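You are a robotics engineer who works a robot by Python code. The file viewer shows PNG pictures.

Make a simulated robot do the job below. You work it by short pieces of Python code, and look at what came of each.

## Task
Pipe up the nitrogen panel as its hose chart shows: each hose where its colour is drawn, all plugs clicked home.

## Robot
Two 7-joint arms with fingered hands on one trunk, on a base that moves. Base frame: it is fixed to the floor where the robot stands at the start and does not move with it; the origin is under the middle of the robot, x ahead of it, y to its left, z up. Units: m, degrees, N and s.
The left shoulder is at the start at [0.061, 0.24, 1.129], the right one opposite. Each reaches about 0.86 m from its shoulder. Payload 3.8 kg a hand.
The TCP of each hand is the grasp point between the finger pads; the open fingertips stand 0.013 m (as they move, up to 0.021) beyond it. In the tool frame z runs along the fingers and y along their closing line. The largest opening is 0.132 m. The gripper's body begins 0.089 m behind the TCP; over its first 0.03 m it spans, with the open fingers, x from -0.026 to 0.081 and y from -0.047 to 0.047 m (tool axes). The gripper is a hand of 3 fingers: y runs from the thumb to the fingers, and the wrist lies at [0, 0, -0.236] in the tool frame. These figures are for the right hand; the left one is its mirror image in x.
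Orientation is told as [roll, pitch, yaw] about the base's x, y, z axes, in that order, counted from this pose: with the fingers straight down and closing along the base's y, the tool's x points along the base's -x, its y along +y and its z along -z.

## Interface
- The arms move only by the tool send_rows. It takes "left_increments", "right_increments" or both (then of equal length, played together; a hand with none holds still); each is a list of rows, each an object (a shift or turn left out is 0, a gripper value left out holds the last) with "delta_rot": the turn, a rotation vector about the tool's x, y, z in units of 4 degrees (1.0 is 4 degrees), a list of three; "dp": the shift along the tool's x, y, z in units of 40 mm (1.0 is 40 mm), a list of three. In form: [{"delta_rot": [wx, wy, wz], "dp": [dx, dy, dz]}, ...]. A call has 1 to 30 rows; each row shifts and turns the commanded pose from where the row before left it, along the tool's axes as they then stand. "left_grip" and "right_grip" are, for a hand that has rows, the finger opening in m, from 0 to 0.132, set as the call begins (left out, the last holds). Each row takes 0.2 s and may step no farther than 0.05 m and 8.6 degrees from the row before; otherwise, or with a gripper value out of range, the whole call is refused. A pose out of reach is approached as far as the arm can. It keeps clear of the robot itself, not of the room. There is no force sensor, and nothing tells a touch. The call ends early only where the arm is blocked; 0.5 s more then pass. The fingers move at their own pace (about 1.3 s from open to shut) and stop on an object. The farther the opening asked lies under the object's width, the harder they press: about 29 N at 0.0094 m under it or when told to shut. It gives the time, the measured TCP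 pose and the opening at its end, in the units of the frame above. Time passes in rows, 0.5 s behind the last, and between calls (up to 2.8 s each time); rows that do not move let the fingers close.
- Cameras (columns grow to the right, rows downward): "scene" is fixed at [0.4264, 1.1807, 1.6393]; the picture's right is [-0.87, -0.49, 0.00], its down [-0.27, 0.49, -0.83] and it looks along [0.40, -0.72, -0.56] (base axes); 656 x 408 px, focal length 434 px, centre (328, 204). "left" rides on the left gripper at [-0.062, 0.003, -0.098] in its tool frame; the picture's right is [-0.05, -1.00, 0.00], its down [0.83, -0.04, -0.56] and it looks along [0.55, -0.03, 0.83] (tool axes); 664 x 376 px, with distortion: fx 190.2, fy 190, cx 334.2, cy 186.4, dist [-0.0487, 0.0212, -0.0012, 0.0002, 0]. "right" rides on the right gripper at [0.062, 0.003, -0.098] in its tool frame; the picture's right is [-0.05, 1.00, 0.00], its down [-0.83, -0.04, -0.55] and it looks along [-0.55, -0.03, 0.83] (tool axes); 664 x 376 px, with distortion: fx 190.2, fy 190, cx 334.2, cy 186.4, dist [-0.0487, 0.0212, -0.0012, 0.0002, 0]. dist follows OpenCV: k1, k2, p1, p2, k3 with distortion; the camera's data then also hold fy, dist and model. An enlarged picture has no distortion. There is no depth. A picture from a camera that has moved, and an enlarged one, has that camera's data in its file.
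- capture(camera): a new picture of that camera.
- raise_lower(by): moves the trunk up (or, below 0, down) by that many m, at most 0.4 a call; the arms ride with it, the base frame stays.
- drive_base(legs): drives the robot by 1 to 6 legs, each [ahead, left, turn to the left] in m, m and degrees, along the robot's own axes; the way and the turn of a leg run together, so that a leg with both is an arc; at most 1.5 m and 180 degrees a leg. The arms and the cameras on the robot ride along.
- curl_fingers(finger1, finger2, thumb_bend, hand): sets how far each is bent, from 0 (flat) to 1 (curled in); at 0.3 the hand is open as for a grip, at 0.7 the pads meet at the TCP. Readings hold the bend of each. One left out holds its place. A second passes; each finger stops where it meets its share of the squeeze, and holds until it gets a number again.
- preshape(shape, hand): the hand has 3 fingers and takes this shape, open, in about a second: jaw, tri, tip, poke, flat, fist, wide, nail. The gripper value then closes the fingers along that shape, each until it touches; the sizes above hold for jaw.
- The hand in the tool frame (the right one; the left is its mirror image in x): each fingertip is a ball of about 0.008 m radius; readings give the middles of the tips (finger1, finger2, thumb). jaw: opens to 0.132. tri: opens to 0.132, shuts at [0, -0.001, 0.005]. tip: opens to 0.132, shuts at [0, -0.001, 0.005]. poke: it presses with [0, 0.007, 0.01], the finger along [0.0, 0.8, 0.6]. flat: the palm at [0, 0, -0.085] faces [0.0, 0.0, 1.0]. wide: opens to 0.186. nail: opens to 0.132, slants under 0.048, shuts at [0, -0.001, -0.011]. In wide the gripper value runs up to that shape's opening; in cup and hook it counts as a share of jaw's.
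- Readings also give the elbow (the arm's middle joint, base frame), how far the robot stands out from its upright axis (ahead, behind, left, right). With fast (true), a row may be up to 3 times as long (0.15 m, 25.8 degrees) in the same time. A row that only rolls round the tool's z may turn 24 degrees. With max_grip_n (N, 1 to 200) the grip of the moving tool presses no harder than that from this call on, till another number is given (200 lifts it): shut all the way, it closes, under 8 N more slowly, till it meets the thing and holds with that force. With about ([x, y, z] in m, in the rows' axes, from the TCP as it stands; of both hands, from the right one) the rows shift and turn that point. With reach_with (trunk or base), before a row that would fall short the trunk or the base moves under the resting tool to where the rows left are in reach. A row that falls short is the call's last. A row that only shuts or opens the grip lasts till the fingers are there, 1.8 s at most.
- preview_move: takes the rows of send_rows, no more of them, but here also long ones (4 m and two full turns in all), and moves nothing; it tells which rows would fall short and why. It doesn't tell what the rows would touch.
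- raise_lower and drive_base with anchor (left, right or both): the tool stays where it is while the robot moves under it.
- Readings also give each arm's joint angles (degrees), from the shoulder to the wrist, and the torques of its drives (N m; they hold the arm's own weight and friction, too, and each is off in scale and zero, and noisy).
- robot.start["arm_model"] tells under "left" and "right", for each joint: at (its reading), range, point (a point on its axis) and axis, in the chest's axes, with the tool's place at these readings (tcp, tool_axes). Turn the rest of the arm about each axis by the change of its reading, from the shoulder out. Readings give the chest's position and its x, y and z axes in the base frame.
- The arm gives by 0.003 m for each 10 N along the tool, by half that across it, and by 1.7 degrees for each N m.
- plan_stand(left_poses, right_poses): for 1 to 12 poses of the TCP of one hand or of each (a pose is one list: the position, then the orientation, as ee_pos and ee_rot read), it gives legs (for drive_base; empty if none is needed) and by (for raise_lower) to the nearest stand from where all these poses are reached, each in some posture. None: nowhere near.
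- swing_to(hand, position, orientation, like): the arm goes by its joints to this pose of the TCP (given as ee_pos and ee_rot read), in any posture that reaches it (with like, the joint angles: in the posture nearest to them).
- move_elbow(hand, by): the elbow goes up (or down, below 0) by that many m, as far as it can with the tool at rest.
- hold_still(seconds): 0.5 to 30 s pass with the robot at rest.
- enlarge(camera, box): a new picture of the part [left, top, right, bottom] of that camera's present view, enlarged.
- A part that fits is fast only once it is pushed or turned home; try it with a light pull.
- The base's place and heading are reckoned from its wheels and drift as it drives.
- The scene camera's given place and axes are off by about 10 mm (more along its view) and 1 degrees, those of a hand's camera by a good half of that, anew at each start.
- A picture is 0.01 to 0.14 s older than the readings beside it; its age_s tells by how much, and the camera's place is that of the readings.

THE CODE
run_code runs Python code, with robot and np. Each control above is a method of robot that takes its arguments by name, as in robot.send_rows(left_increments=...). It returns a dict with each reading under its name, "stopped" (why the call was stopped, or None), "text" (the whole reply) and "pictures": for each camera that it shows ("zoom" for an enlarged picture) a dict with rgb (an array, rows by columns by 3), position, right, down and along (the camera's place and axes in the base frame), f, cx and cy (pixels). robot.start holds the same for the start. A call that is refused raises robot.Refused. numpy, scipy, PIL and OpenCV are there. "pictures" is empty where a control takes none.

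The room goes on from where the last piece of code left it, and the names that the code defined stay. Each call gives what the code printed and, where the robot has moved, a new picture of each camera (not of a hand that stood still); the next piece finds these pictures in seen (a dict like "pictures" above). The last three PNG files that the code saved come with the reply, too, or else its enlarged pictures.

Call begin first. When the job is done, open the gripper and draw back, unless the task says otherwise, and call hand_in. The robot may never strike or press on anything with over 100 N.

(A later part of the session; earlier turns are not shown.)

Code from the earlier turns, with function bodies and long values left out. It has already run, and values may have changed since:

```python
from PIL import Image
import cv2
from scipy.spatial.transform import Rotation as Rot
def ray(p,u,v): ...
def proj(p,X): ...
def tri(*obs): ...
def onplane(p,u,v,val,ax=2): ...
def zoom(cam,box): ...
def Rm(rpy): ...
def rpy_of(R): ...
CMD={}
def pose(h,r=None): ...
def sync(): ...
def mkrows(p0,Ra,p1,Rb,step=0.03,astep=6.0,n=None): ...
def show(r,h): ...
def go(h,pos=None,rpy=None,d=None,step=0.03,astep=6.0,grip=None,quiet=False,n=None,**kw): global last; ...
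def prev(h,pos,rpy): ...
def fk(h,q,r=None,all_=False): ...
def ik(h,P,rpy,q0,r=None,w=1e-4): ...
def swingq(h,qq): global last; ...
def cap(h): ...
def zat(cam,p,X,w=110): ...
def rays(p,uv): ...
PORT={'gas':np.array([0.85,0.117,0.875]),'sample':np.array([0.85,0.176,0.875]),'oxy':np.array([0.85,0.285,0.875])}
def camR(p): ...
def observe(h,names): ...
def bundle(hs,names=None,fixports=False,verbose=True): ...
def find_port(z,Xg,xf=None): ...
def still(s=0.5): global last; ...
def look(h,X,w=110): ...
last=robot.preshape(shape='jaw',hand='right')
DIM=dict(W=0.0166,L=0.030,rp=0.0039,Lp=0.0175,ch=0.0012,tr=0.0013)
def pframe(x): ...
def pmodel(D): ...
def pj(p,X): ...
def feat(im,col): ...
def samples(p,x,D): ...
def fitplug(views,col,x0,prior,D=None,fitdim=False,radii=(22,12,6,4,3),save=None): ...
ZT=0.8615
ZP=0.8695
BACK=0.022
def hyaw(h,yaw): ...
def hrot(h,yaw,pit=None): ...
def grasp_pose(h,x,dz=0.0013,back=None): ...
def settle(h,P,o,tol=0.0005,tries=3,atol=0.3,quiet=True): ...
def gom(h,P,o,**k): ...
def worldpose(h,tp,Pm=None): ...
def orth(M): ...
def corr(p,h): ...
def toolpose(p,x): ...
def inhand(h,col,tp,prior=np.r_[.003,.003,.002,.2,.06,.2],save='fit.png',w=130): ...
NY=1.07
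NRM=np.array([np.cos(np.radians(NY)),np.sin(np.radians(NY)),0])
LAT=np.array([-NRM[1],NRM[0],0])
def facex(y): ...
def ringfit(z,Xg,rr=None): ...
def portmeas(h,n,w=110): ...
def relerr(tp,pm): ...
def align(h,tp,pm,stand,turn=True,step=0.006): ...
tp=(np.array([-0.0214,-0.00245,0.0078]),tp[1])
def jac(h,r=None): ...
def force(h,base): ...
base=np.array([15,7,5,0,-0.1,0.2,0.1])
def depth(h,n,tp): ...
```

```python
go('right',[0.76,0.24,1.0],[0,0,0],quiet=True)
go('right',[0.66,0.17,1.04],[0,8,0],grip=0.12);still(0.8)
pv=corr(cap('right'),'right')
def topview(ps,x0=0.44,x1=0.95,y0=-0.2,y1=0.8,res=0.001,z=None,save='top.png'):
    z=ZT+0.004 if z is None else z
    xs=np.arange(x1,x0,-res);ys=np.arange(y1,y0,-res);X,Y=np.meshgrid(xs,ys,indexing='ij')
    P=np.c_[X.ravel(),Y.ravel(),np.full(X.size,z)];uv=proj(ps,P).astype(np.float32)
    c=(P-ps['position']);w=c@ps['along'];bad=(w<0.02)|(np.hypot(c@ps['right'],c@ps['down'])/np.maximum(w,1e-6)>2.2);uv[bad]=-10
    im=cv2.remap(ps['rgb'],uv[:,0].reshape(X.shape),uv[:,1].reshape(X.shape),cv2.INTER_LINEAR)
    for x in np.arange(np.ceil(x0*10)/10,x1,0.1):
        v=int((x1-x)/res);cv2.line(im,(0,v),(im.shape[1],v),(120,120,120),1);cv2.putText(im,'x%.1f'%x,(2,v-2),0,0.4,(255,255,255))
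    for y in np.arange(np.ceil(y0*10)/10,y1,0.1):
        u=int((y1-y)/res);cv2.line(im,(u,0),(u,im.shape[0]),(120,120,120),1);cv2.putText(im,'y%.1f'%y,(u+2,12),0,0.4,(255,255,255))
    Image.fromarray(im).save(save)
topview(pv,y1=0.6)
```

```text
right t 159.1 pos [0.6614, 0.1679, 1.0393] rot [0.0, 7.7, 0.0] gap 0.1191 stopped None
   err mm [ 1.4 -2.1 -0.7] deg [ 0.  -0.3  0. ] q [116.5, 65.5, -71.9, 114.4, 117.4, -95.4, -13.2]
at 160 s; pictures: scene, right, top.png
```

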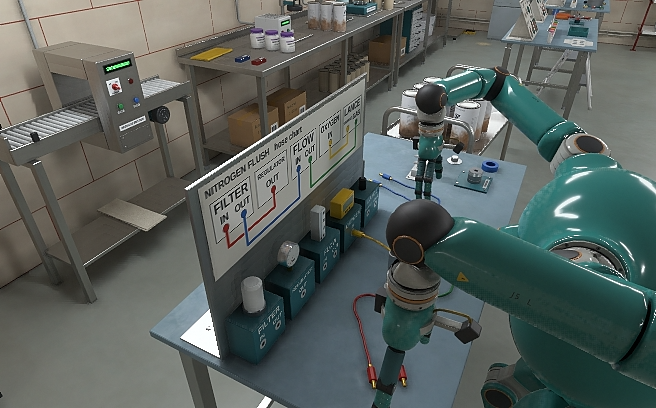

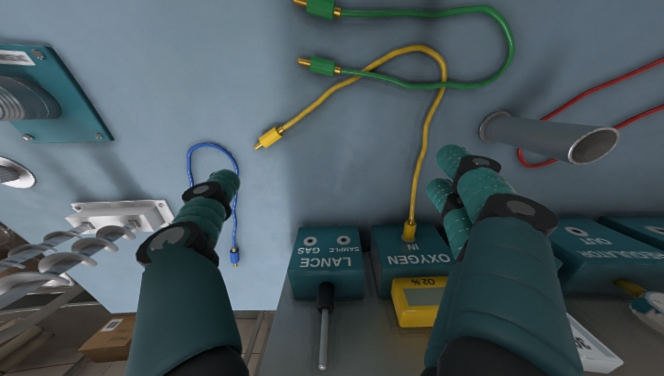

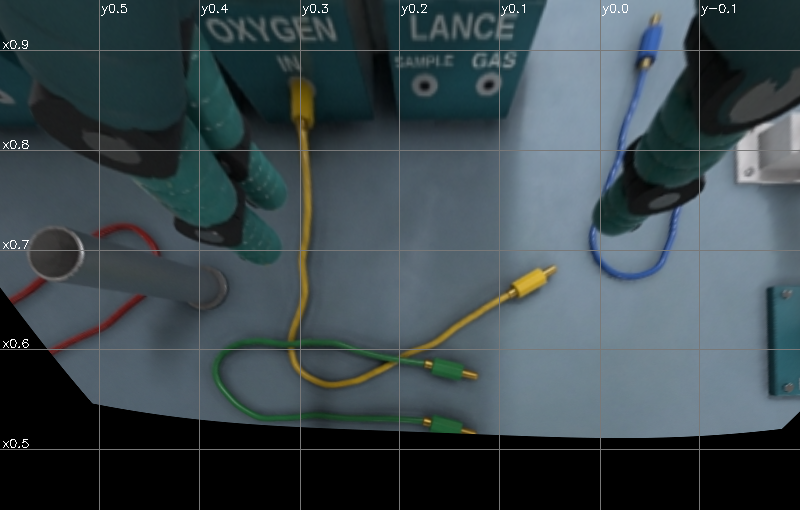

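```python
def colmask(im,col):
    h,s,v=cv2.split(cv2.cvtColor(im,cv2.COLOR_RGB2HSV));h=h.astype(int)*2
    return {'yellow':(h>44)&(h<62)&(s>140)&(v>60),'green':(h>105)&(h<150)&(s>90)&(v>25),'red':((h<12)|(h>345))&(s>120)&(v>30),'blue':(h>212)&(h<235)&(s>135)&(v>40)}[col]
def coarse(z,col,xg):
    """body blob on the plane of the plug's axis -> front centre and yaw"""
    m=colmask(z['rgb'],col).astype(np.uint8);dist=np.linalg.norm(xg[:3]-z['position']);k=int(0.0105/dist*z['f'])|1
    m=cv2.morphologyEx(m,cv2.MORPH_CLOSE,np.ones((5,5),np.uint8))
    m=cv2.morphologyEx(m,cv2.MORPH_OPEN,cv2.getStructuringElement(cv2.MORPH_ELLIPSE,(k,k)))
    N,lab=cv2.connectedComponents(m);best=None;cg=xg[:3]-0.015*pframe(xg)[:,0]
    for i in range(1,N):
        vv,uu=np.nonzero(lab==i);d=rays(z,np.c_[uu,vv]);P=z['position']+d*((ZP-z['position'][2])/d[:,2])[:,None]
        c=P.mean(0);e=np.linalg.norm(c-cg)
        if best is None or e<best[0]: best=(e,c,P)
    if best is None: print('no blob');return xg
    e,c,P=best;a=np.linalg.eigh(np.cov(P[:,:2].T))[1][:,1]
    if a@pframe(xg)[:2,0]<0: a=-a
    return np.r_[c[:2]+0.015*a,ZP,np.arctan2(a[1],a[0]),0,0]
def locate(h,col,xg,w=170,docoarse=True):
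    z=look(h,xg[:3]-0.008*pframe(xg)[:,0],w)
    x=coarse(z,col,xg) if docoarse else np.r_[xg[:2],ZP,xg[3],0,xg[5]]
    x,_=fitplug([z],col,x,np.r_[.005,.005,.0004,.2,.015,.15],save='fit.png');return x,z
def hover(h,col,xg):
    P,o=grasp_pose(h,xg);go(h,P+[0,0,0.06],o,grip=0.036,quiet=True,step=0.025);still(0.5)
    x,z=locate(h,col,xg);P,o=grasp_pose(h,x)
    gom(h,P+[0,0,0.024],o,quiet=True,step=0.015);still(0.5)
    x,z=locate(h,col,x,140,False);show(last,h);print('   q',last[h+'_joint angles']);return x,z
def grab(h,col,x,z,lift=0.03):
    P,o=grasp_pose(h,x);pm,R=z['tool']
    go(h,CMD[h][0]+P-pm+[0,0,0.004],rpy_of(Rm(o)@R.T@CMD[h][1]),step=0.007,quiet=True)
    x,z=locate(h,col,x,140,False);P,o=grasp_pose(h,x);pm,R=z['tool'];d=P-pm
    d[2]=P[2]+0.0003-(pm[2]+pose(h)[0][2])/2;print('last step mm',(d*1e3).round(1))
    if np.linalg.norm(d)>0.009: print('too far');return None
    go(h,d=d,step=0.003,quiet=True);print(last[h+'_fingertips'],pose(h)[0]-P)
    x,z=locate(h,col,x,140,False);t=toolpose(z,x);print('before closing, in tool',(t[0]*1e3).round(1))
    go(h,grip=0.020,quiet=True);go(h,grip=0.0,quiet=True);still(0.6)
    go(h,d=[0,0,lift],step=0.008,quiet=True);print('gap',last[h+'_finger_gap'],last[h+'_fingertips'])
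    sg=1 if h=='right' else -1
    t=(t[0]+[0,-0.0025,-0.0007],Rot.from_rotvec([0,0,0.11*sg]).as_matrix()@t[1])
    tp,x_,z_=inhand(h,col,t,prior=np.r_[.003,.003,.0012,.2,.05,.2]);return tp
xB=np.r_[0.674,0.060,ZP,np.radians(-60),0,0]
xB,zB=hover('right','yellow',xB)
```

```text
fit yellow front [0.6731 0.063  0.8695] ypr [-59.7  -0.7  -0.1] sd [0.17 0.23 0.36] [0.3 0.7 2.5] n 110 med px 0.46 {}
fit yellow front [0.6722 0.0641 0.8696] ypr [-59.9  -0.9   0.3] sd [0.13 0.2  0.27] [0.2 0.5 1.5] n 141 med px 0.3 {}
right t 164.3 pos [0.6614, 0.0821, 0.8987] rot [0.2, -5.9, -59.8] gap 0.0367 stopped None
   q [107.0, 77.5, -87.3, 132.3, 89.5, -79.9, 48.1]
at 164 s; pictures: scene, right, fit.png
```

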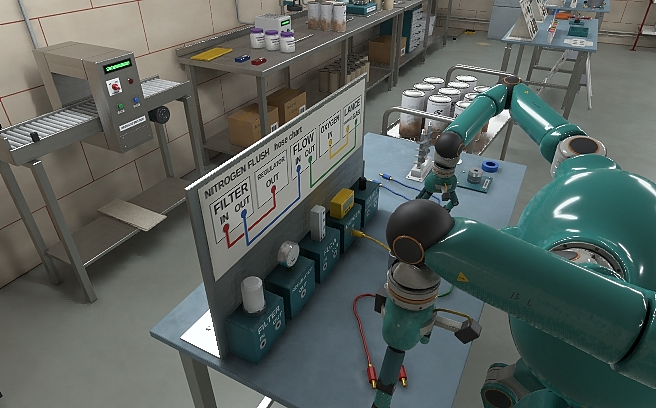

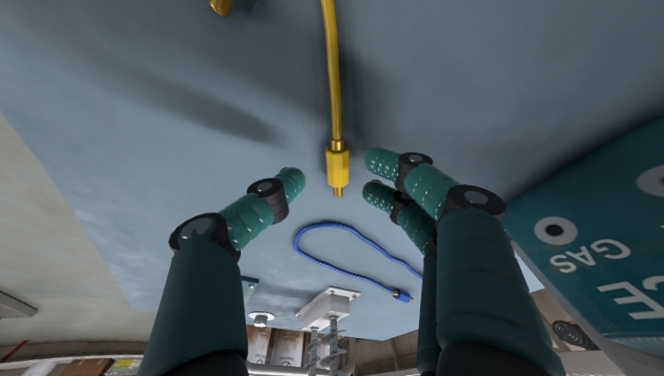

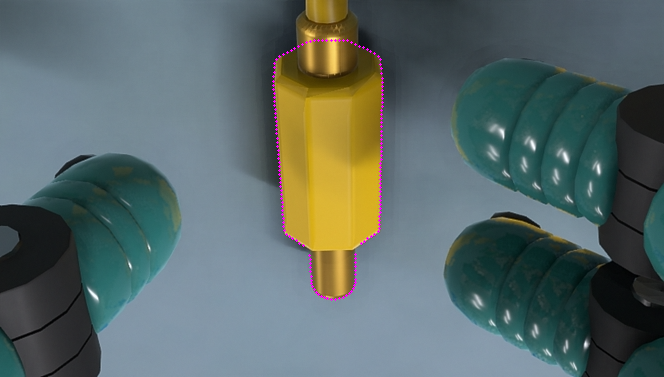

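```python
tp=grab('right','yellow',xB,zB)
```

```text
fit yellow front [0.6727 0.0623 0.8696] ypr [-59.9  -0.9   0. ] sd [0.12 0.2  0.23] [0.2 0.4 1.2] n 147 med px 0.28 {}
last step mm [-0.2 -0.2 -3.7]
[[0.0121, 0.0252, 0.0053], [-0.0122, 0.025, 0.0047], [-0.0003, -0.0252, 0.0048]] [0.002  0.0007 0.0006]
fit yellow front [0.6734 0.0625 0.8699] ypr [-59.8  -0.6  -0.2] sd [0.12 0.21 0.22] [0.2 0.4 1.2] n 148 med px 0.33 {}
before closing, in tool [-21.8  -0.3   9.2]
gap 0.0 [[0.0119, 0.0051, 0.0054], [-0.0118, 0.0058, 0.0046], [-0.0003, -0.0066, 0.004]]
fit yellow front [0.6684 0.0631 0.8992] ypr [-66.9  -2.2   6.3] sd [0.5  1.21 0.92] [0.7 1.8 6.2] n 19 med px 1.32 {}
   in tool mm [-18.9  -3.7   8.7] axis [-0.983 -0.119  0.143]  cam-tool vs reading [-0.9 -0.6 -1.1] vs cmd [ 0.5 -1.8 -1.2]
at 170 s; pictures: scene, right, fit.png
```

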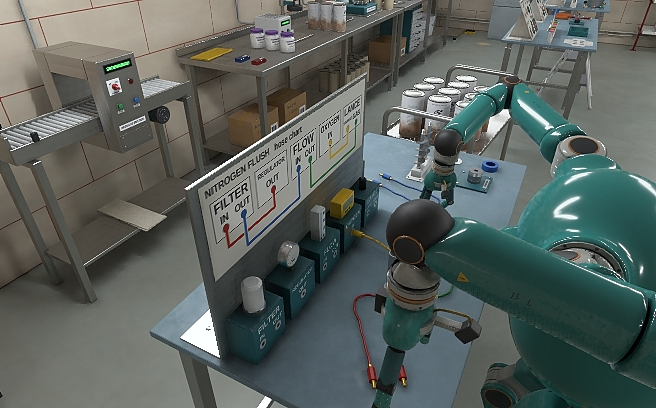

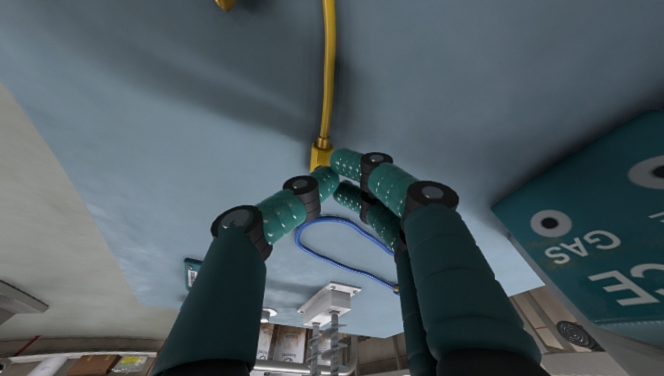

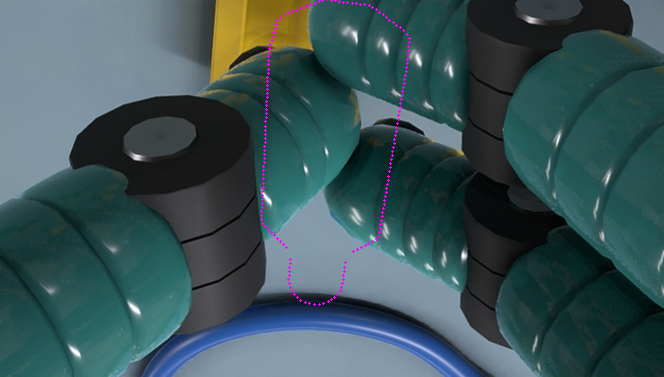

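```python
PIT=-2.0;ROLL=2.5
def hrot(h,yaw,pit=None):
    pit=PIT if pit is None else pit
    return [ROLL,pit,yaw] if h=='right' else [ROLL,-pit,yaw+180]
def grasp_pose(h,x,dz=0.0006,back=None):
    yaw=np.degrees(x[3]);a=np.array([np.cos(x[3]),np.sin(x[3]),0]);o=hrot(h,yaw)
    m=np.r_[x[:2],ZP+dz]-a*(back or BACK)
    return m-Rm(o)@np.array([0,0,0.0045]),o
def down(h,col,x,z):
    P,o=grasp_pose(h,x);pm,R=z['tool']
    go(h,CMD[h][0]+P-pm+[0,0,0.004],rpy_of(Rm(o)@R.T@CMD[h][1]),step=0.007,quiet=True)
    x,z=locate(h,col,x,140,False);P,o=grasp_pose(h,x);pm,R=z['tool'];d=P-pm
    d[2]=P[2]+0.001-(pm[2]+pose(h)[0][2])/2;print('last step mm',(d*1e3).round(1))
    if np.linalg.norm(d)>0.009: print('too far');return None
    f0=np.array(last[h+'_fingertips']);t0=np.array(last[h+'_joint torques']);Jz=jac(h)[:4,2]
    for i in range(4):
        go(h,d=d if i==0 else [0,0,-0.0008],step=0.003,quiet=True);f1=np.array(last[h+'_fingertips'])
        fz=Jz@(np.array(last[h+'_joint torques'])-t0)[:4]/(Jz@Jz)
        print('  ',((pose(h)[0]-P)*1e3).round(1),'Fz',round(fz,1),'tips changed',(abs(f1-f0).max(1)>1e-6))
        if fz<-2.5 or (abs(f1-f0).max()>1e-6 and i>0): break
        if i==0: f0=f1
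    x,z=locate(h,col,x,140,False);t=toolpose(z,x);print('before closing, in tool',(t[0]*1e3).round(1));return t
def close(h,col,t,lift=0.03):
    go(h,grip=0.0,quiet=True,max_grip_n=6);still(0.5);print(last[h+'_finger_gap'],last[h+'_fingertips'])
    go(h,grip=0.0,quiet=True,max_grip_n=14);still(0.5);print(last[h+'_finger_gap'],last[h+'_fingertips'])
    if last[h+'_finger_gap']<0.009: print('missed');return None
    go(h,grip=0.0,quiet=True,max_grip_n=24);print(last[h+'_finger_gap'],last[h+'_fingertips'])
    go(h,d=[0,0,lift],step=0.008,quiet=True);print('gap',last[h+'_finger_gap'],last[h+'_fingertips'])
    if last[h+'_finger_gap']<0.009: print('lost');return None
    sg=1 if h=='right' else -1
    t=(t[0]+[0,-0.002,-0.0003],Rot.from_rotvec([0,0,0.10*sg]).as_matrix()@t[1])
    tp,x_,z_=inhand(h,col,t,prior=np.r_[.003,.003,.0012,.2,.05,.2]);return tp
go('right',d=[0,0,0.02],grip=0.036,quiet=True)
xB,zB=hover('right','yellow',np.r_[0.668,0.060,ZP,np.radians(-60),0,0])
t=down('right','yellow',xB,zB)
```

```text
fit yellow front [0.6599 0.0539 0.8694] ypr [-70.2  -0.5  -2.8] sd [0.14 0.23 0.37] [0.3 0.7 1.6] n 108 med px 0.27 {}
fit yellow front [0.6603 0.055  0.8695] ypr [-70.3  -0.5  -2.9] sd [0.1  0.21 0.33] [0.2 0.6 1. ] n 145 med px 0.27 {}
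right t 173.9 pos [0.6532, 0.0724, 0.8979] rot [2.6, -1.8, -70.2] gap 0.0347 stopped None
   q [104.7, 83.1, -86.6, 134.3, 90.1, -75.3, 54.6]
fit yellow front [0.6605 0.0528 0.8698] ypr [-70.3   0.4  -6.7] sd [0.12 0.26 0.34] [0.2 0.5 1.3] n 148 med px 0.33 {}
last step mm [ 0.3 -0.8 -4.4]
   [1.3 0.3 1.7] Fz -1.3 tips changed [False False False]
   [1.2 0.3 1.4] Fz -2.9 tips changed [False False False]
fit yellow front [0.6591 0.0539 0.8694] ypr [-70.3  -0.7   0.1] sd [0.1  0.18 0.22] [0.2 0.4 1.4] n 155 med px 0.28 {}
before closing, in tool [-20.6  -0.1   6.2]
at 176 s; pictures: scene, right, fit.png
```

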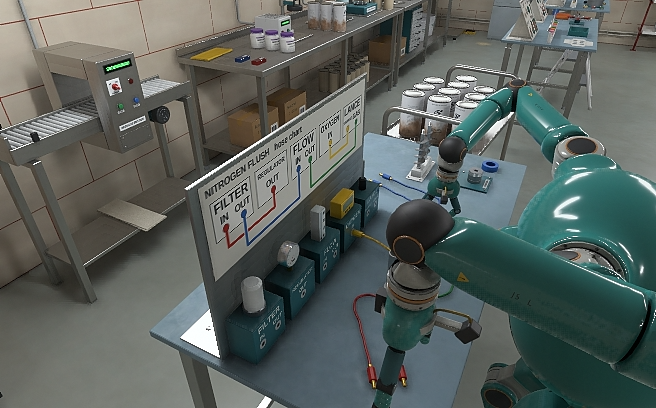

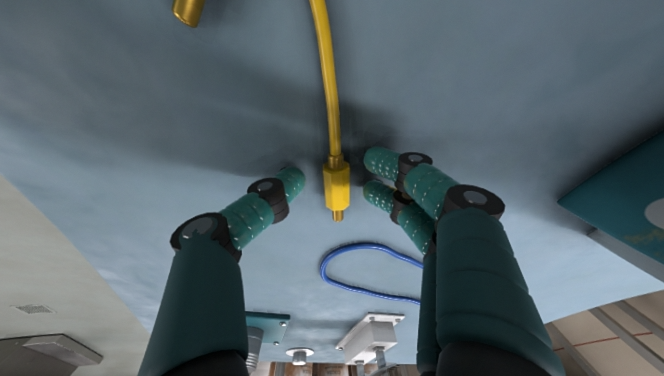

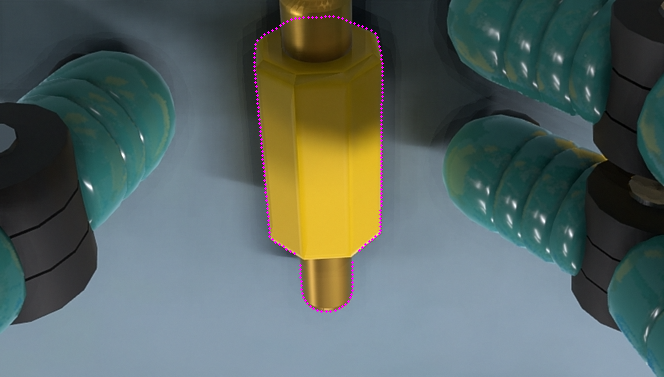

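```python
h='right';f0=np.array(last[h+'_fingertips']);t0=np.array(last[h+'_joint torques']);Jz=jac(h)[:4,2]
for i in range(3):
    go(h,d=[0,0,-0.0007],quiet=True);f1=np.array(last[h+'_fingertips']);fz=Jz@(np.array(last[h+'_joint torques'])-t0)[:4]/(Jz@Jz)
    print(pose(h)[0],round(fz,1),abs(f1-f0).max(1),last[h+'_joint torques'])
    if fz<-2 or abs(f1-f0).max()>1e-6: break
x,z=locate(h,'yellow',xB,140,False);t=toolpose(z,x);print((t[0]*1e3).round(1))
tp=close('right','yellow',t)
```

```text
[0.6545 0.0748 0.8746] -3.1 [0. 0. 0.] [8.16, 3.72, 2.95, 1.02, 0.04, 0.74, 0.16]
fit yellow front [0.659  0.0539 0.8693] ypr [-70.3  -0.7   0.4] sd [0.1  0.18 0.22] [0.2 0.4 1.3] n 155 med px 0.26 {}
[-20.7  -0.3   5.9]
0.0103 [[0.0124, 0.0088, 0.0051], [-0.012, 0.0112, 0.0045], [0.0003, -0.0169, 0.0035]]
0.0098 [[0.0124, 0.0088, 0.0051], [-0.0119, 0.0097, 0.0051], [0.0003, -0.0169, 0.0035]]
0.0098 [[0.0124, 0.0088, 0.0051], [-0.0119, 0.0097, 0.0051], [-0.0007, -0.0161, 0.0032]]
gap 0.0096 [[0.0124, 0.0088, 0.0051], [-0.0119, 0.0097, 0.0051], [-0.0007, -0.0161, 0.0032]]
fit yellow front [0.6565 0.0508 0.8987] ypr [-75.1   1.1   3.9] sd [0.11 0.33 0.37] [0.2 0.6 1.7] n 107 med px 0.43 {}
   in tool mm [-22.4  -5.    5.6] axis [-0.997 -0.08   0.011]  cam-tool vs reading [ 1.9 -1.1 -1. ] vs cmd [ 2.1 -1.8  0.4]
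at 182 s; pictures: scene, right, fit.png
```

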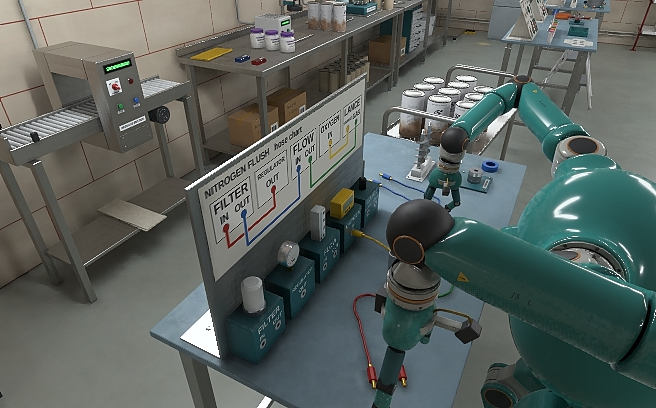

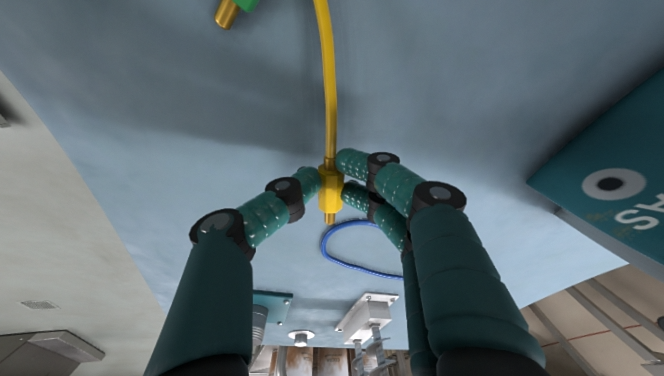

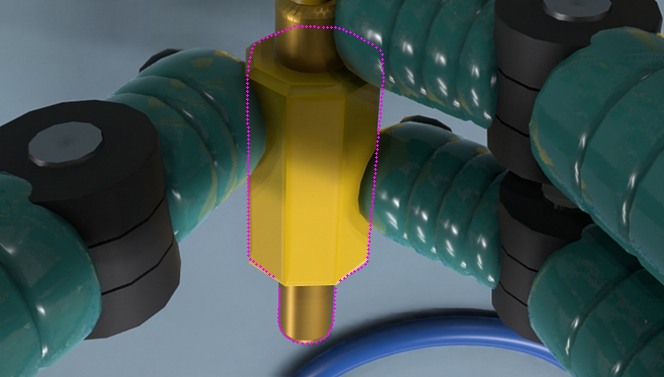

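```python
def close(h,col,t,lift=0.03):
    go(h,grip=0.0,quiet=True,max_grip_n=6);still(0.5)
    go(h,grip=0.0,quiet=True,max_grip_n=14);print(last[h+'_finger_gap'],last[h+'_fingertips'])
    if last[h+'_finger_gap']<0.005: print('missed');return None
    go(h,grip=0.0,quiet=True,max_grip_n=24)
    go(h,d=[0,0,lift],step=0.008,quiet=True);print('gap',last[h+'_finger_gap'],last[h+'_fingertips'])
    if last[h+'_finger_gap']<0.005: print('lost');return None
    sg=1 if h=='right' else -1;ft=np.array(last[h+'_fingertips']);yc=(ft[:2,1].mean()+ft[2,1])/2
    t=(np.array([t[0][0]-0.001,yc-0.002,t[0][2]-0.0003]),Rot.from_rotvec([0,0,0.09*sg]).as_matrix()@t[1])
    tp,x_,z_=inhand(h,col,t,prior=np.r_[.003,.003,.0012,.2,.05,.2]);return tp
def port_pose(h,n,tp,stand,dz=0.0,dy=0.0):
    """tool pose that puts the plug level and square, its tip 'stand' before the port"""
    R=Rm(hrot(h,NY));ax=R@tp[1][:,0];v=np.cross(ax,NRM);R=Rot.from_rotvec(v/np.linalg.norm(v)*np.arcsin(np.linalg.norm(v))).as_matrix()@R
    tip=tp[0]+tp[1][:,0]*DIM['Lp'];return PORT[n]-NRM*stand+LAT*dy+[0,0,dz]-R@tip,rpy_of(R)
def lineup(h,col,n,tp):
    P,o=port_pose(h,n,tp,0.022);go(h,P,o,step=0.01,astep=3,quiet=True);still(0.5)
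    t2,x_,z_=inhand(h,col,tp,prior=np.r_[.002,.003,.0004,.2,.02,.2])
    pm=portmeas(h,n);align(h,t2,pm,0.010);still(0.5)
    pm=portmeas(h,n);align(h,t2,pm,0.003,turn=False);still(0.5)
    pm=portmeas(h,n);relerr(t2,pm)
    Image.fromarray(np.concatenate([np.array(Image.open('fit.png').convert('RGB')),pm[2]['rgb']],0)).save('fit.png')
    return t2,pm
P,o=port_pose('right','sample',tp,0.045,0.01);print(P,o)
go('right',[0.71,0.12,0.92],[2.5,-2,-30],step=0.015,astep=4,quiet=True)
go('right',P,o,step=0.015,astep=4)
tp,pm=lineup('right','yellow','sample',tp)
```

```text
[0.7509 0.1763 0.9152] [ 2.5465 -0.8299  5.6206]
right t 186.4 pos [0.7516, 0.1757, 0.9151] rot [2.3, -0.8, 5.8] gap 0.0096 stopped None
   err mm [ 0.6801 -0.583  -0.0614] deg [-0.2482  0.0052  0.1759] q [108.7, 60.6, -82.5, 107.1, 97.8, -79.3, -26.1]
fit yellow front [0.7985 0.1735 0.9002] ypr [ 1.7  0.2 -1. ] sd [0.24 0.05 0.26] [0.2 0.5 1.4] n 125 med px 0.49 {}
   in tool mm [-22.4  -5.3   5.3] axis [-0.997 -0.071  0.012]  cam-tool vs reading [-0.2  0.5  0.9] vs cmd [ 1.8 -0.4  0.2]
port sample [0.8349 0.1741 0.9003] range est mm [ 0.  -0.3  1. ] n 120 res 0.024
   tip rel. port mm [-20.3   0.3   0. ] yaw,pitch [0.6 0.2]
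right t 188.7 pos [0.7852, 0.1763, 0.9059] rot [2.4, -0.8, 5.8] gap 0.0096 stopped None
   err mm [ 0.9537 -0.3353  0.7404] deg [-0.1487  0.0151  0.1773] q [107.0, 57.0, -83.2, 98.4, 97.3, -78.7, -31.6]
port sample [0.8344 0.1743 0.8995] range est mm [ 0.  -0.7 -0.9] n 106 res 0.026
   tip rel. port mm [-10.5   0.5  -0.3] yaw,pitch [0.7 0.1]
right t 189.8 pos [0.7932, 0.1749, 0.906] rot [2.4, -0.8, 5.8] gap 0.0096 stopped None
   err mm [ 1.4568 -1.353   0.5719] deg [-0.1487  0.0151  0.1773] q [107.0, 56.4, -83.0, 96.5, 97.5, -79.0, -32.9]
port sample [0.8351 0.1746 0.9005] range est mm [0.  0.2 1.7] n 105 res 0.026
   tip rel. port mm [-3.3 -0.4  0.6] yaw,pitch [0.6 0.1]
at 190 s; pictures: scene, right, fit.png
```

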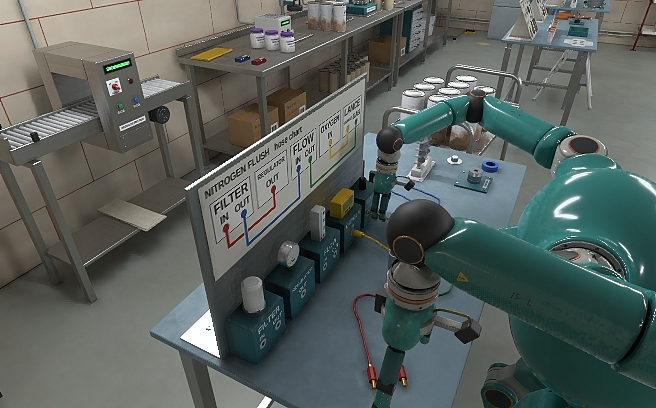

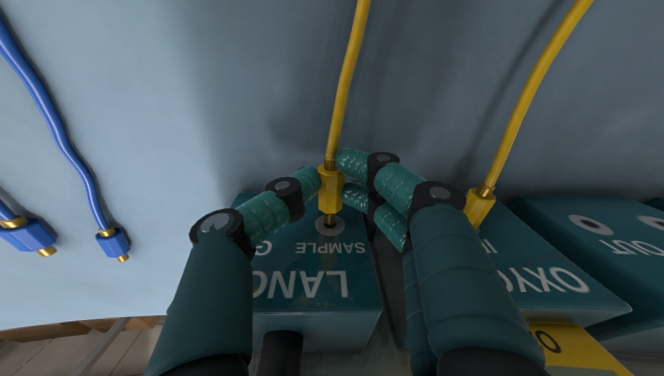

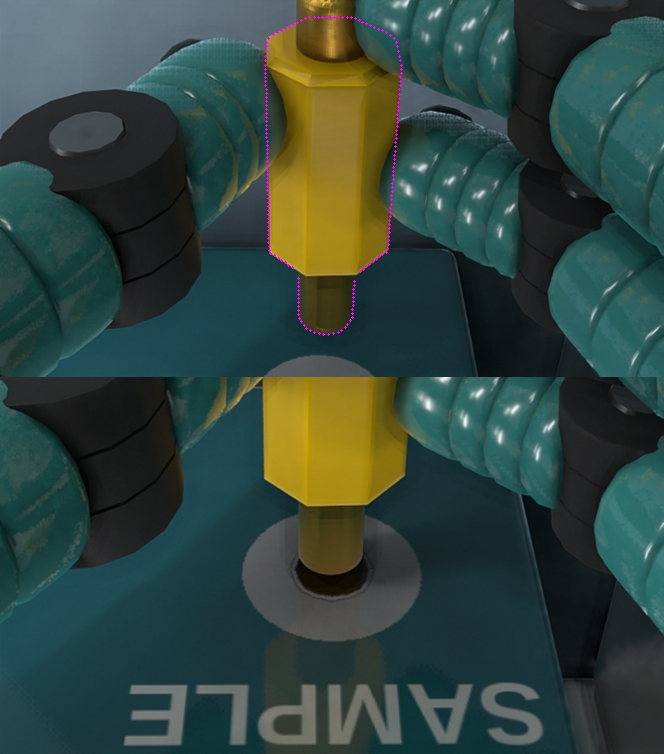

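```python
def push(h,n,tp,pm):
    global base
    e,_=relerr(tp,pm);base=np.array(last[h+'_joint torques']);trav=e[0]
    go(h,d=-e[1]*LAT*0.7-np.array([0,0,e[2]*0.5])+NRM*0.002,quiet=True);trav+=0.002
    for i in range(22):
        s=0.003 if trav<0.008 else 0.0015
        go(h,d=NRM*s,quiet=True);trav+=s;F=force(h,base);g,z=depth(h,n,tp)
        print('  cmd depth %.1f'%(trav*1e3),'x',pose(h)[0][0],'gap',None if g is None else round(g*1e3,1),'F',F.round(1))
        if trav<0.009 and F[0]>7: print('blocked early');return False
        if F[0]>18: break
    return True
def pulltest(h,n,tp):
    for i in range(12):
        F=force(h,base)
        if F[0]<-3: break
        go(h,d=-NRM*(0.003 if F[0]>6 else 0.001),quiet=True)
    g,z=depth(h,n,tp);print('pull',force(h,base).round(1),'x',pose(h)[0][0],'gap',None if g is None else round(g*1e3,1))
    for i in range(6):
        go(h,d=NRM*0.0015,quiet=True)
        if force(h,base)[0]>1.5: break
    print('rest',force(h,base).round(1),'x',pose(h)[0][0])
def release(h,n,g=0.032):
    go(h,grip=g,quiet=True);still(0.5);print('open',last[h+'_finger_gap'],force(h,base).round(1))
    go(h,d=-NRM*0.006,quiet=True);go(h,d=[0,0,0.04],step=0.01,quiet=True);still(0.5)
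    z=look(h,PORT[n]-NRM*0.012,130);Image.fromarray(z['rgb']).save('rel.png');return z
ok=push('right','sample',tp,pm)
```

```text
tip rel. port mm [-3.3 -0.4  0.6] yaw,pitch [0.6 0.1]
  cmd depth 1.7 x 0.7966 gap 14.5 F [ 0.  -0.5]
  cmd depth 4.7 x 0.8 gap 12.1 F [2.1 0.1]
  cmd depth 7.7 x 0.8011 gap 10.4 F [4.3 0.8]
  cmd depth 10.7 x 0.8057 gap 6.8 F [4.1 2. ]
  cmd depth 12.2 x 0.8061 gap 6.4 F [5.4 1.3]
  cmd depth 13.7 x 0.8062 gap 5.8 F [7.5 2.1]
  cmd depth 15.2 x 0.8063 gap 5.0 F [9.6 2.5]
  cmd depth 16.7 x 0.8066 gap 4.6 F [10.5  2.6]
  cmd depth 18.2 x 0.8095 gap 3.9 F [13.1  3.1]
  cmd depth 19.7 x 0.8118 gap None F [10.6  2.6]
  cmd depth 21.2 x 0.8128 gap -0.2 F [11.7  3.5]
  cmd depth 22.7 x 0.813 gap -0.3 F [13.9  4.7]
  cmd depth 24.2 x 0.8132 gap -0.6 F [18.1  6.8]
at 196 s; pictures: scene, right, 401_zoom.png, 404_zoom.png, 407_zoom.png
```

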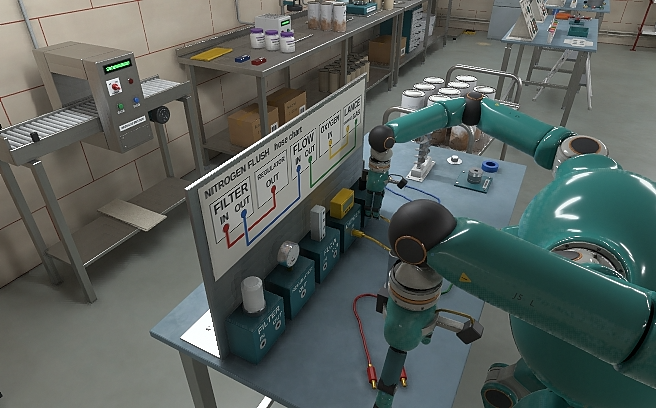

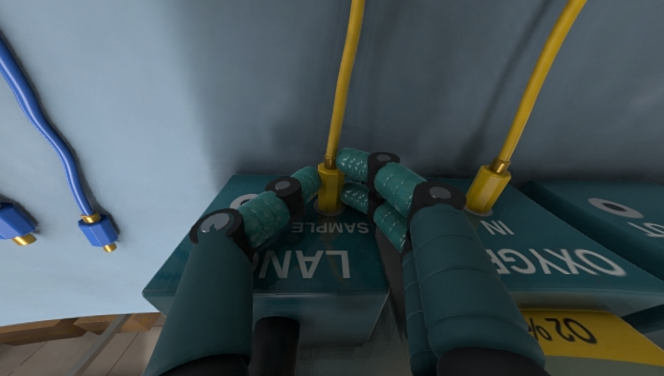

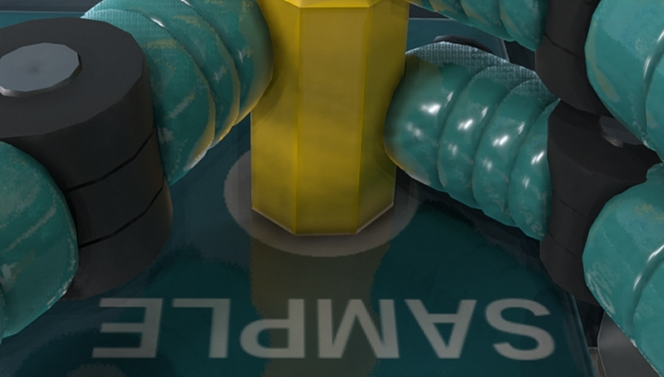

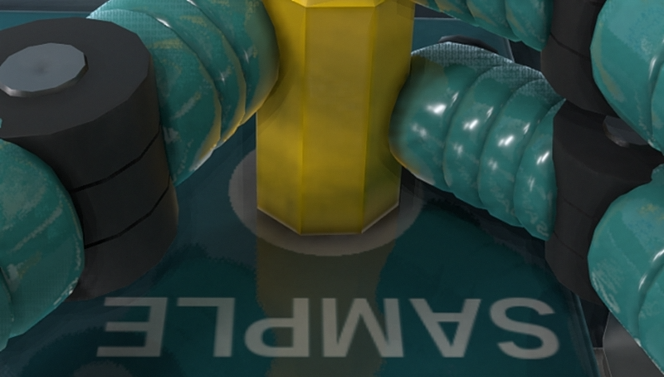

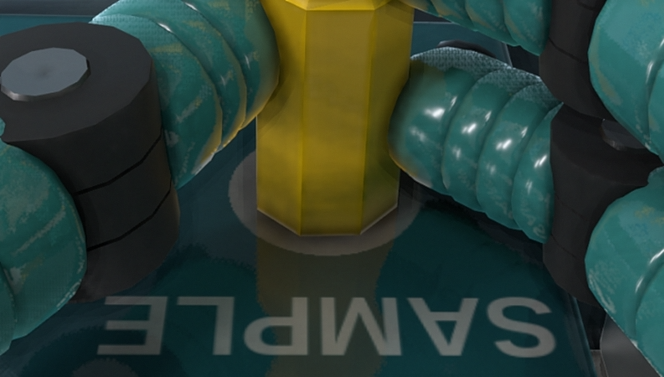

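```python
pulltest('right','sample',tp);z_=release('right','sample')
go('right',[0.75,0.19,1.0],[0,0,0],quiet=True)
go('right',[0.60,0.20,1.06],[0,12,0],grip=0.12);still(0.8)
pv=corr(cap('right'),'right');topview(pv,y1=0.6,x0=0.40)
```

```text
pull [-3.9 -3.9] x 0.8111 gap 0.1
rest [ 1.6 -1.6] x 0.8113
open 0.0327 [-0.3  0.1]
right t 205.7 pos [0.6001, 0.1992, 1.0621] rot [0.0, 11.6, 0.1] gap 0.1168 stopped None
   err mm [ 0.1 -0.8  2.1] deg [ 0.0003 -0.4     0.1   ] q [125.1, 63.7, -73.0, 119.8, 127.8, -93.1, -4.2]
at 206 s; pictures: scene, right, rel.png, top.png
```

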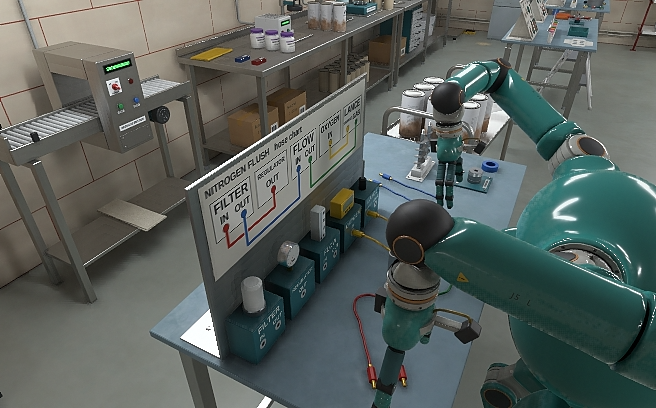

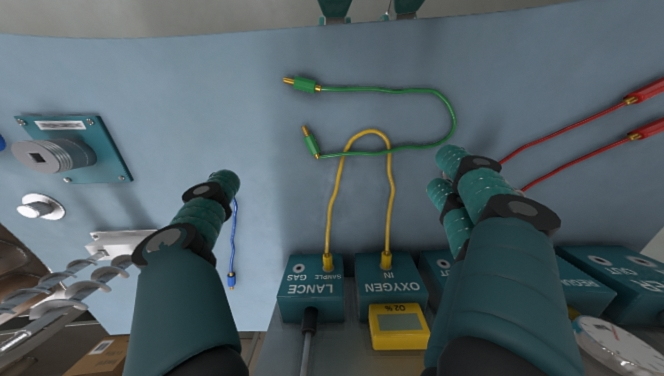

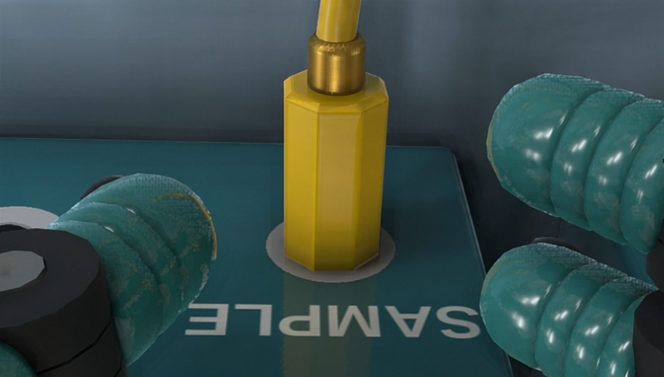

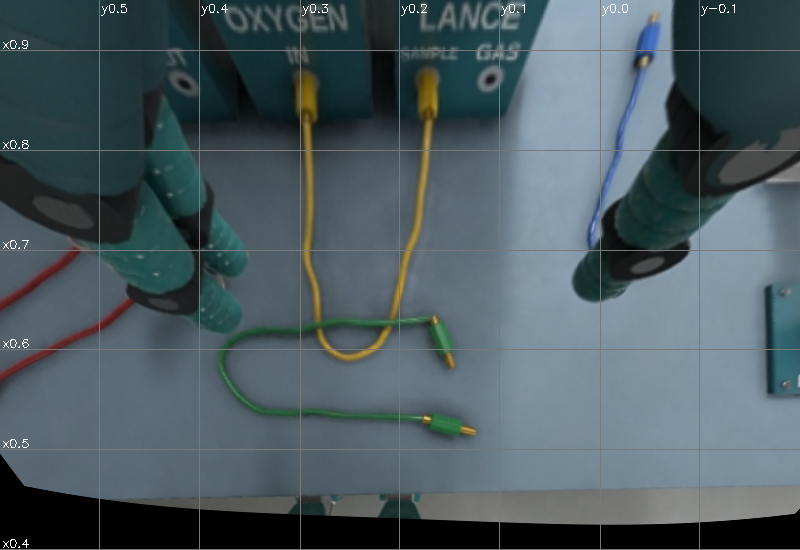

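```python
xg=np.r_[0.595,0.153,ZP,np.radians(-158),0,0]
go('right',[0.63,0.16,0.98],[0,0,-80],quiet=True)
P,o=grasp_pose('right',xg);prev('right',P+[0,0,0.06],o)
xg,zg=hover('right','green',xg)
```

```text
every row is in reach
right fingertips at the last pose, as now bent (base frame): [[0.653, 0.101, 0.933], [0.631, 0.092, 0.934], [0.59, 0.224, 0.929]]
fit green front [0.5977 0.1561 0.8694] ypr [-158.5   -0.2    0.5] sd [0.22 0.15 0.36] [0.3 0.7 3.1] n 107 med px 0.18 {}
fit green front [0.5985 0.1562 0.8695] ypr [-158.6   -0.1   -0.1] sd [0.21 0.12 0.29] [0.2 0.5 1.7] n 142 med px 0.29 {}
right t 214.9 pos [0.6188, 0.1642, 0.9003] rot [2.1, -2.3, -158.2] gap 0.0368 stopped None
   q [123.3, 63.4, -101.8, 133.3, 97.7, -68.9, 159.3]
at 215 s; pictures: scene, right, fit.png
```

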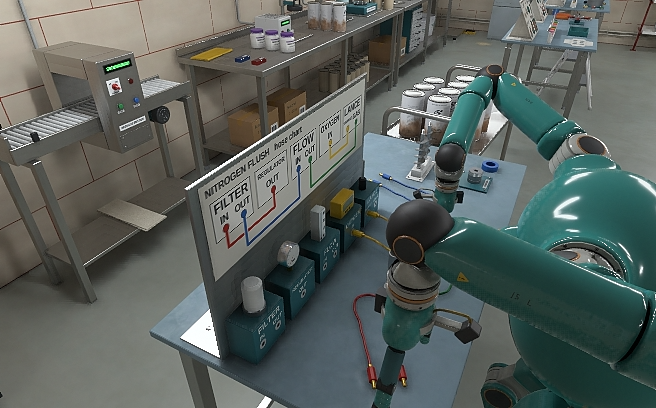

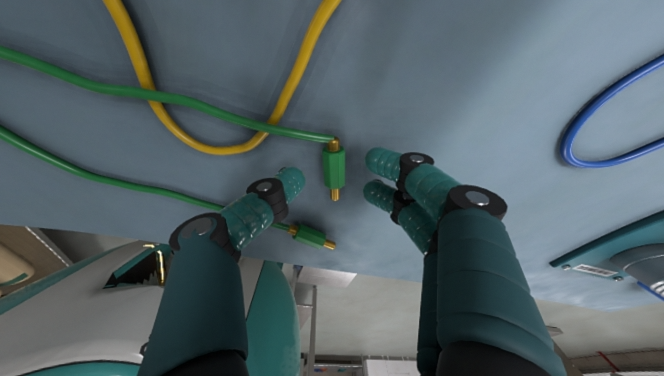

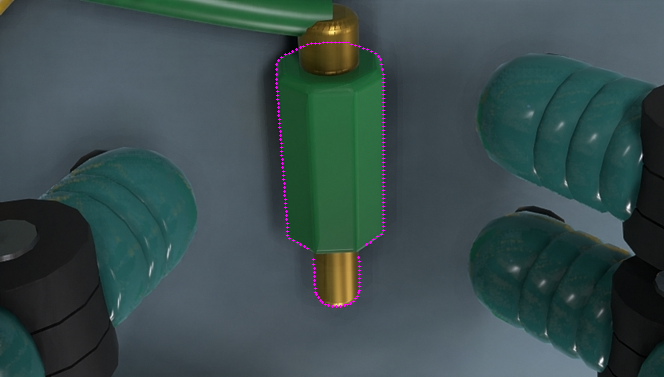

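```python
def down(h,col,x,z):
    P,o=grasp_pose(h,x);pm,R=z['tool']
    go(h,CMD[h][0]+P-pm+[0,0,0.004],rpy_of(Rm(o)@R.T@CMD[h][1]),step=0.007,quiet=True)
    x,z=locate(h,col,x,140,False);P,o=grasp_pose(h,x);pm,R=z['tool'];d=P-pm
    d[2]=P[2]+0.001-(pm[2]+pose(h)[0][2])/2;print('last step mm',(d*1e3).round(1))
    if np.linalg.norm(d)>0.009: print('too far');return None
    t0=np.array(last[h+'_joint torques']);Jz=jac(h)[:4,2]
    for i in range(6):
        go(h,d=d if i==0 else [0,0,-0.0008],step=0.003,quiet=True)
        fz=Jz@(np.array(last[h+'_joint torques'])-t0)[:4]/(Jz@Jz)
        print('  ',((pose(h)[0]-P)*1e3).round(1),'Fz',round(fz,1))
        if fz<-4.0: break
    x,z=locate(h,col,x,140,False);t=toolpose(z,x);print('before closing, in tool',(t[0]*1e3).round(1));return t
t=down('right','green',xg,zg)
if t is not None: tp=close('right','green',t)
```

```text
fit green front [0.5981 0.1562 0.869 ] ypr [-158.3   -0.3   -4. ] sd [0.22 0.14 0.29] [0.2 0.5 1.6] n 154 med px 0.39 {}
last step mm [1.5 0.7 0.1]
   [-0.1  0.5  3.3] Fz -3.6
   [1.1 2.  1.9] Fz -2.6
   [1.  1.9 1.9] Fz -2.2
   [1.4 1.  1.2] Fz -3.8
   [1.3 1.2 1. ] Fz -5.4
fit green front [0.5983 0.1567 0.8691] ypr [-158.4   -0.5   -1.8] sd [0.26 0.12 0.32] [0.2 0.5 0.9] n 152 med px 0.31 {}
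before closing, in tool [-22.5   0.1   6. ]
0.0134 [[0.0125, 0.0109, 0.0054], [-0.0114, 0.0123, 0.0041], [-0.0001, -0.0145, 0.0027]]
gap 0.0132 [[0.0125, 0.0109, 0.0054], [-0.0119, 0.0127, 0.0041], [0.0007, -0.0138, 0.0027]]
fit green front [0.5964 0.1588 0.8995] ypr [-160.8    2.2   -2.7] sd [0.33 0.13 0.38] [0.2 0.6 1.2] n 110 med px 0.2 {}
   in tool mm [-24.   -2.7   5.6] axis [-0.999 -0.036 -0.007]  cam-tool vs reading [0.2 1.6 0.1] vs cmd [ 1.7 -1.6  2. ]
at 223 s; pictures: scene, right, fit.png
```

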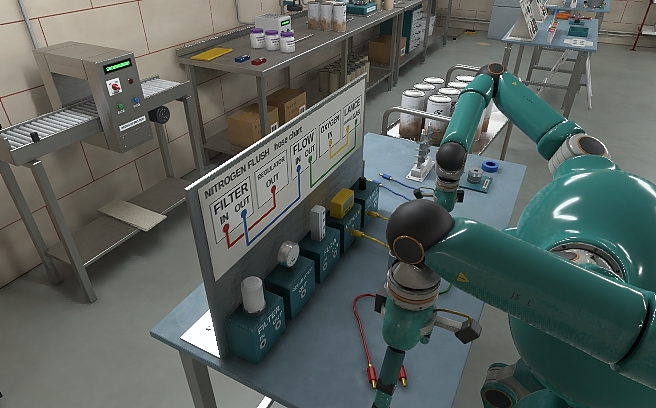

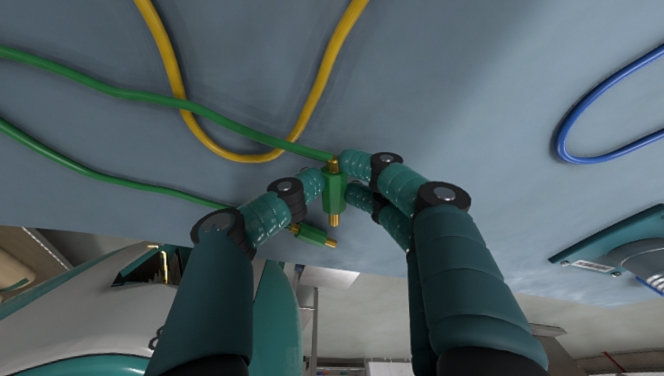

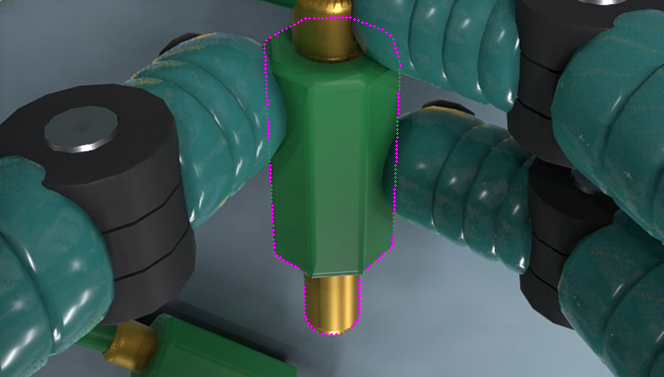

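```python
go('right',[0.66,0.14,0.935],[2.5,-2,-90],step=0.015,astep=5,quiet=True)
go('right',[0.745,0.17,0.945],[2.5,-2,-45],step=0.015,astep=4,quiet=True)
go('right',[0.755,0.29,0.95],[2.5,-2,0],step=0.015,astep=4);still(0.5)
pv=corr(cap('right'),'right');topview(pv,y1=0.6,x0=0.40)
```

```text
right t 231.5 pos [0.7551, 0.2888, 0.952] rot [2.7, -2.3, -0.2] gap 0.0131 stopped None
   err mm [ 0.1 -1.2  2. ] deg [ 0.1993 -0.3003 -0.1925] q [120.5, 44.1, -87.4, 97.0, 103.2, -77.5, -12.8]
at 232 s; pictures: scene, right, top.png
```

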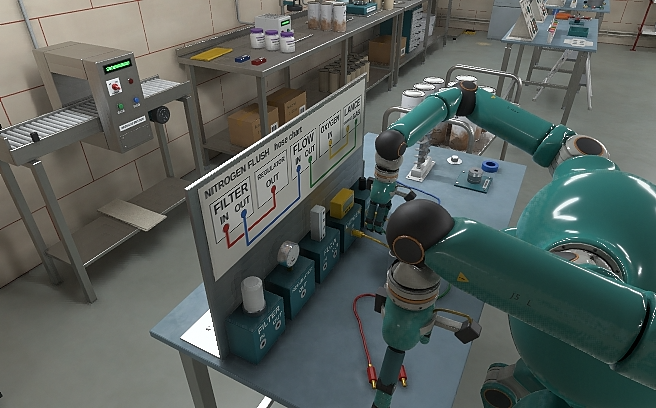

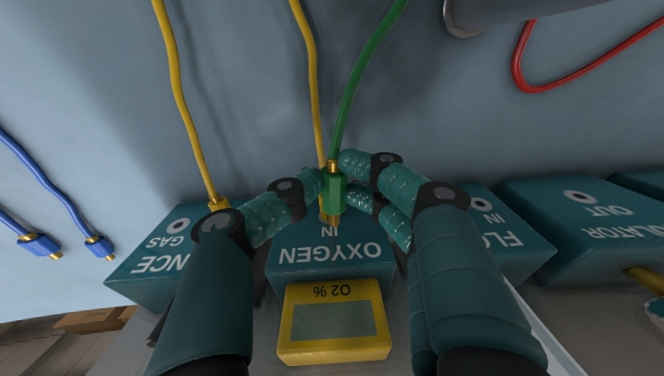

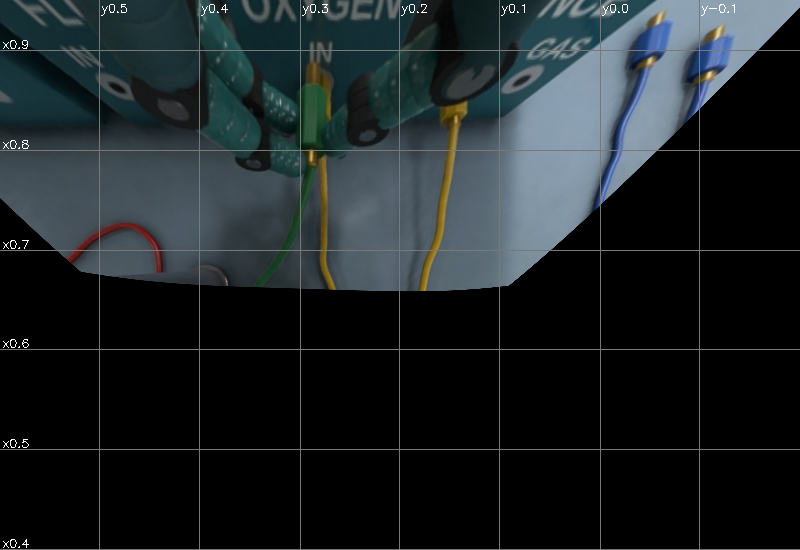

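```python
go('left',[0.52,0.58,1.10],[0,0,130]);still(0.5)
pl=corr(cap('left'),'left');topview(pl,y1=0.7,y0=0,x0=0.40)
```

```text
left t 234.5 pos [0.5192, 0.5814, 1.1007] rot [0.1, -0.1, 130.1] gap 0.1319 stopped None
   err mm [-0.8  1.4  0.7] deg [0.0122 0.1409 0.1001] q [87.1, 106.8, -20.0, 138.9, 136.7, -104.6, -71.6]
at 235 s; pictures: scene, left, top.png
```

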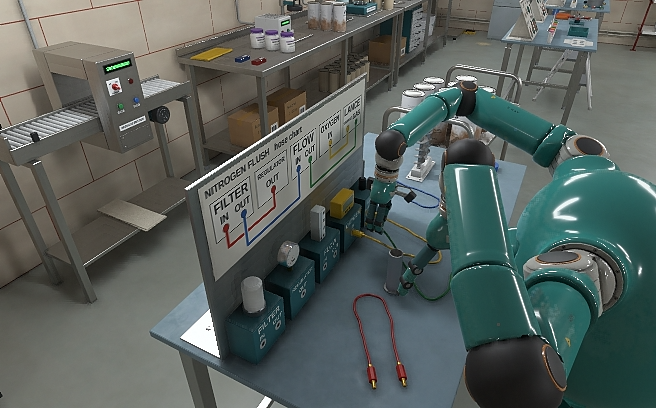

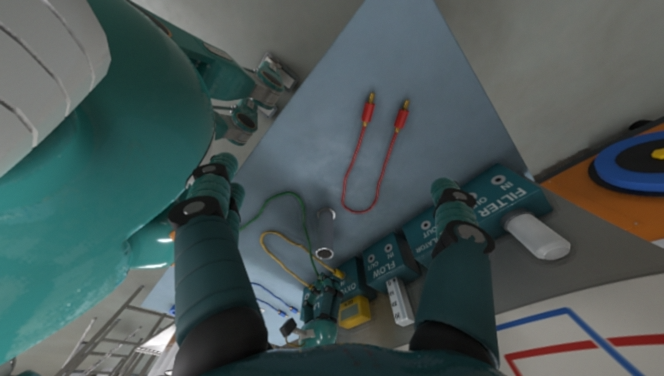

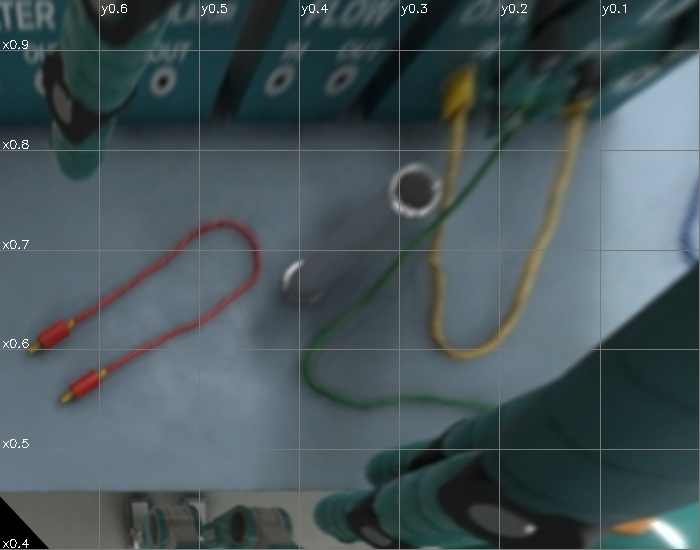

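```python
go('right',[0.745,0.20,1.04],[2.5,-2,-10],step=0.015,quiet=True)
go('right',[0.745,0.19,1.09],step=0.015,quiet=True);still(0.5)
pl=corr(cap('left'),'left');topview(pl,y1=0.7,y0=0,x0=0.40,save='top0.png')
go('right',[0.77,0.33,1.03],[2.5,-2,3],step=0.015);still(0.5)
pl=corr(cap('left'),'left');topview(pl,y1=0.7,y0=0,x0=0.40)
```

```text
right t 241.4 pos [0.7721, 0.3269, 1.03] rot [2.3, -2.3, 2.7] gap 0.0131 stopped None
   err mm [ 2.1 -3.1  0. ] deg [-0.1847 -0.3096 -0.3075] q [127.6, 37.9, -83.4, 83.6, 109.9, -86.2, -20.2]
at 242 s; pictures: scene, right, top0.png, top.png
```

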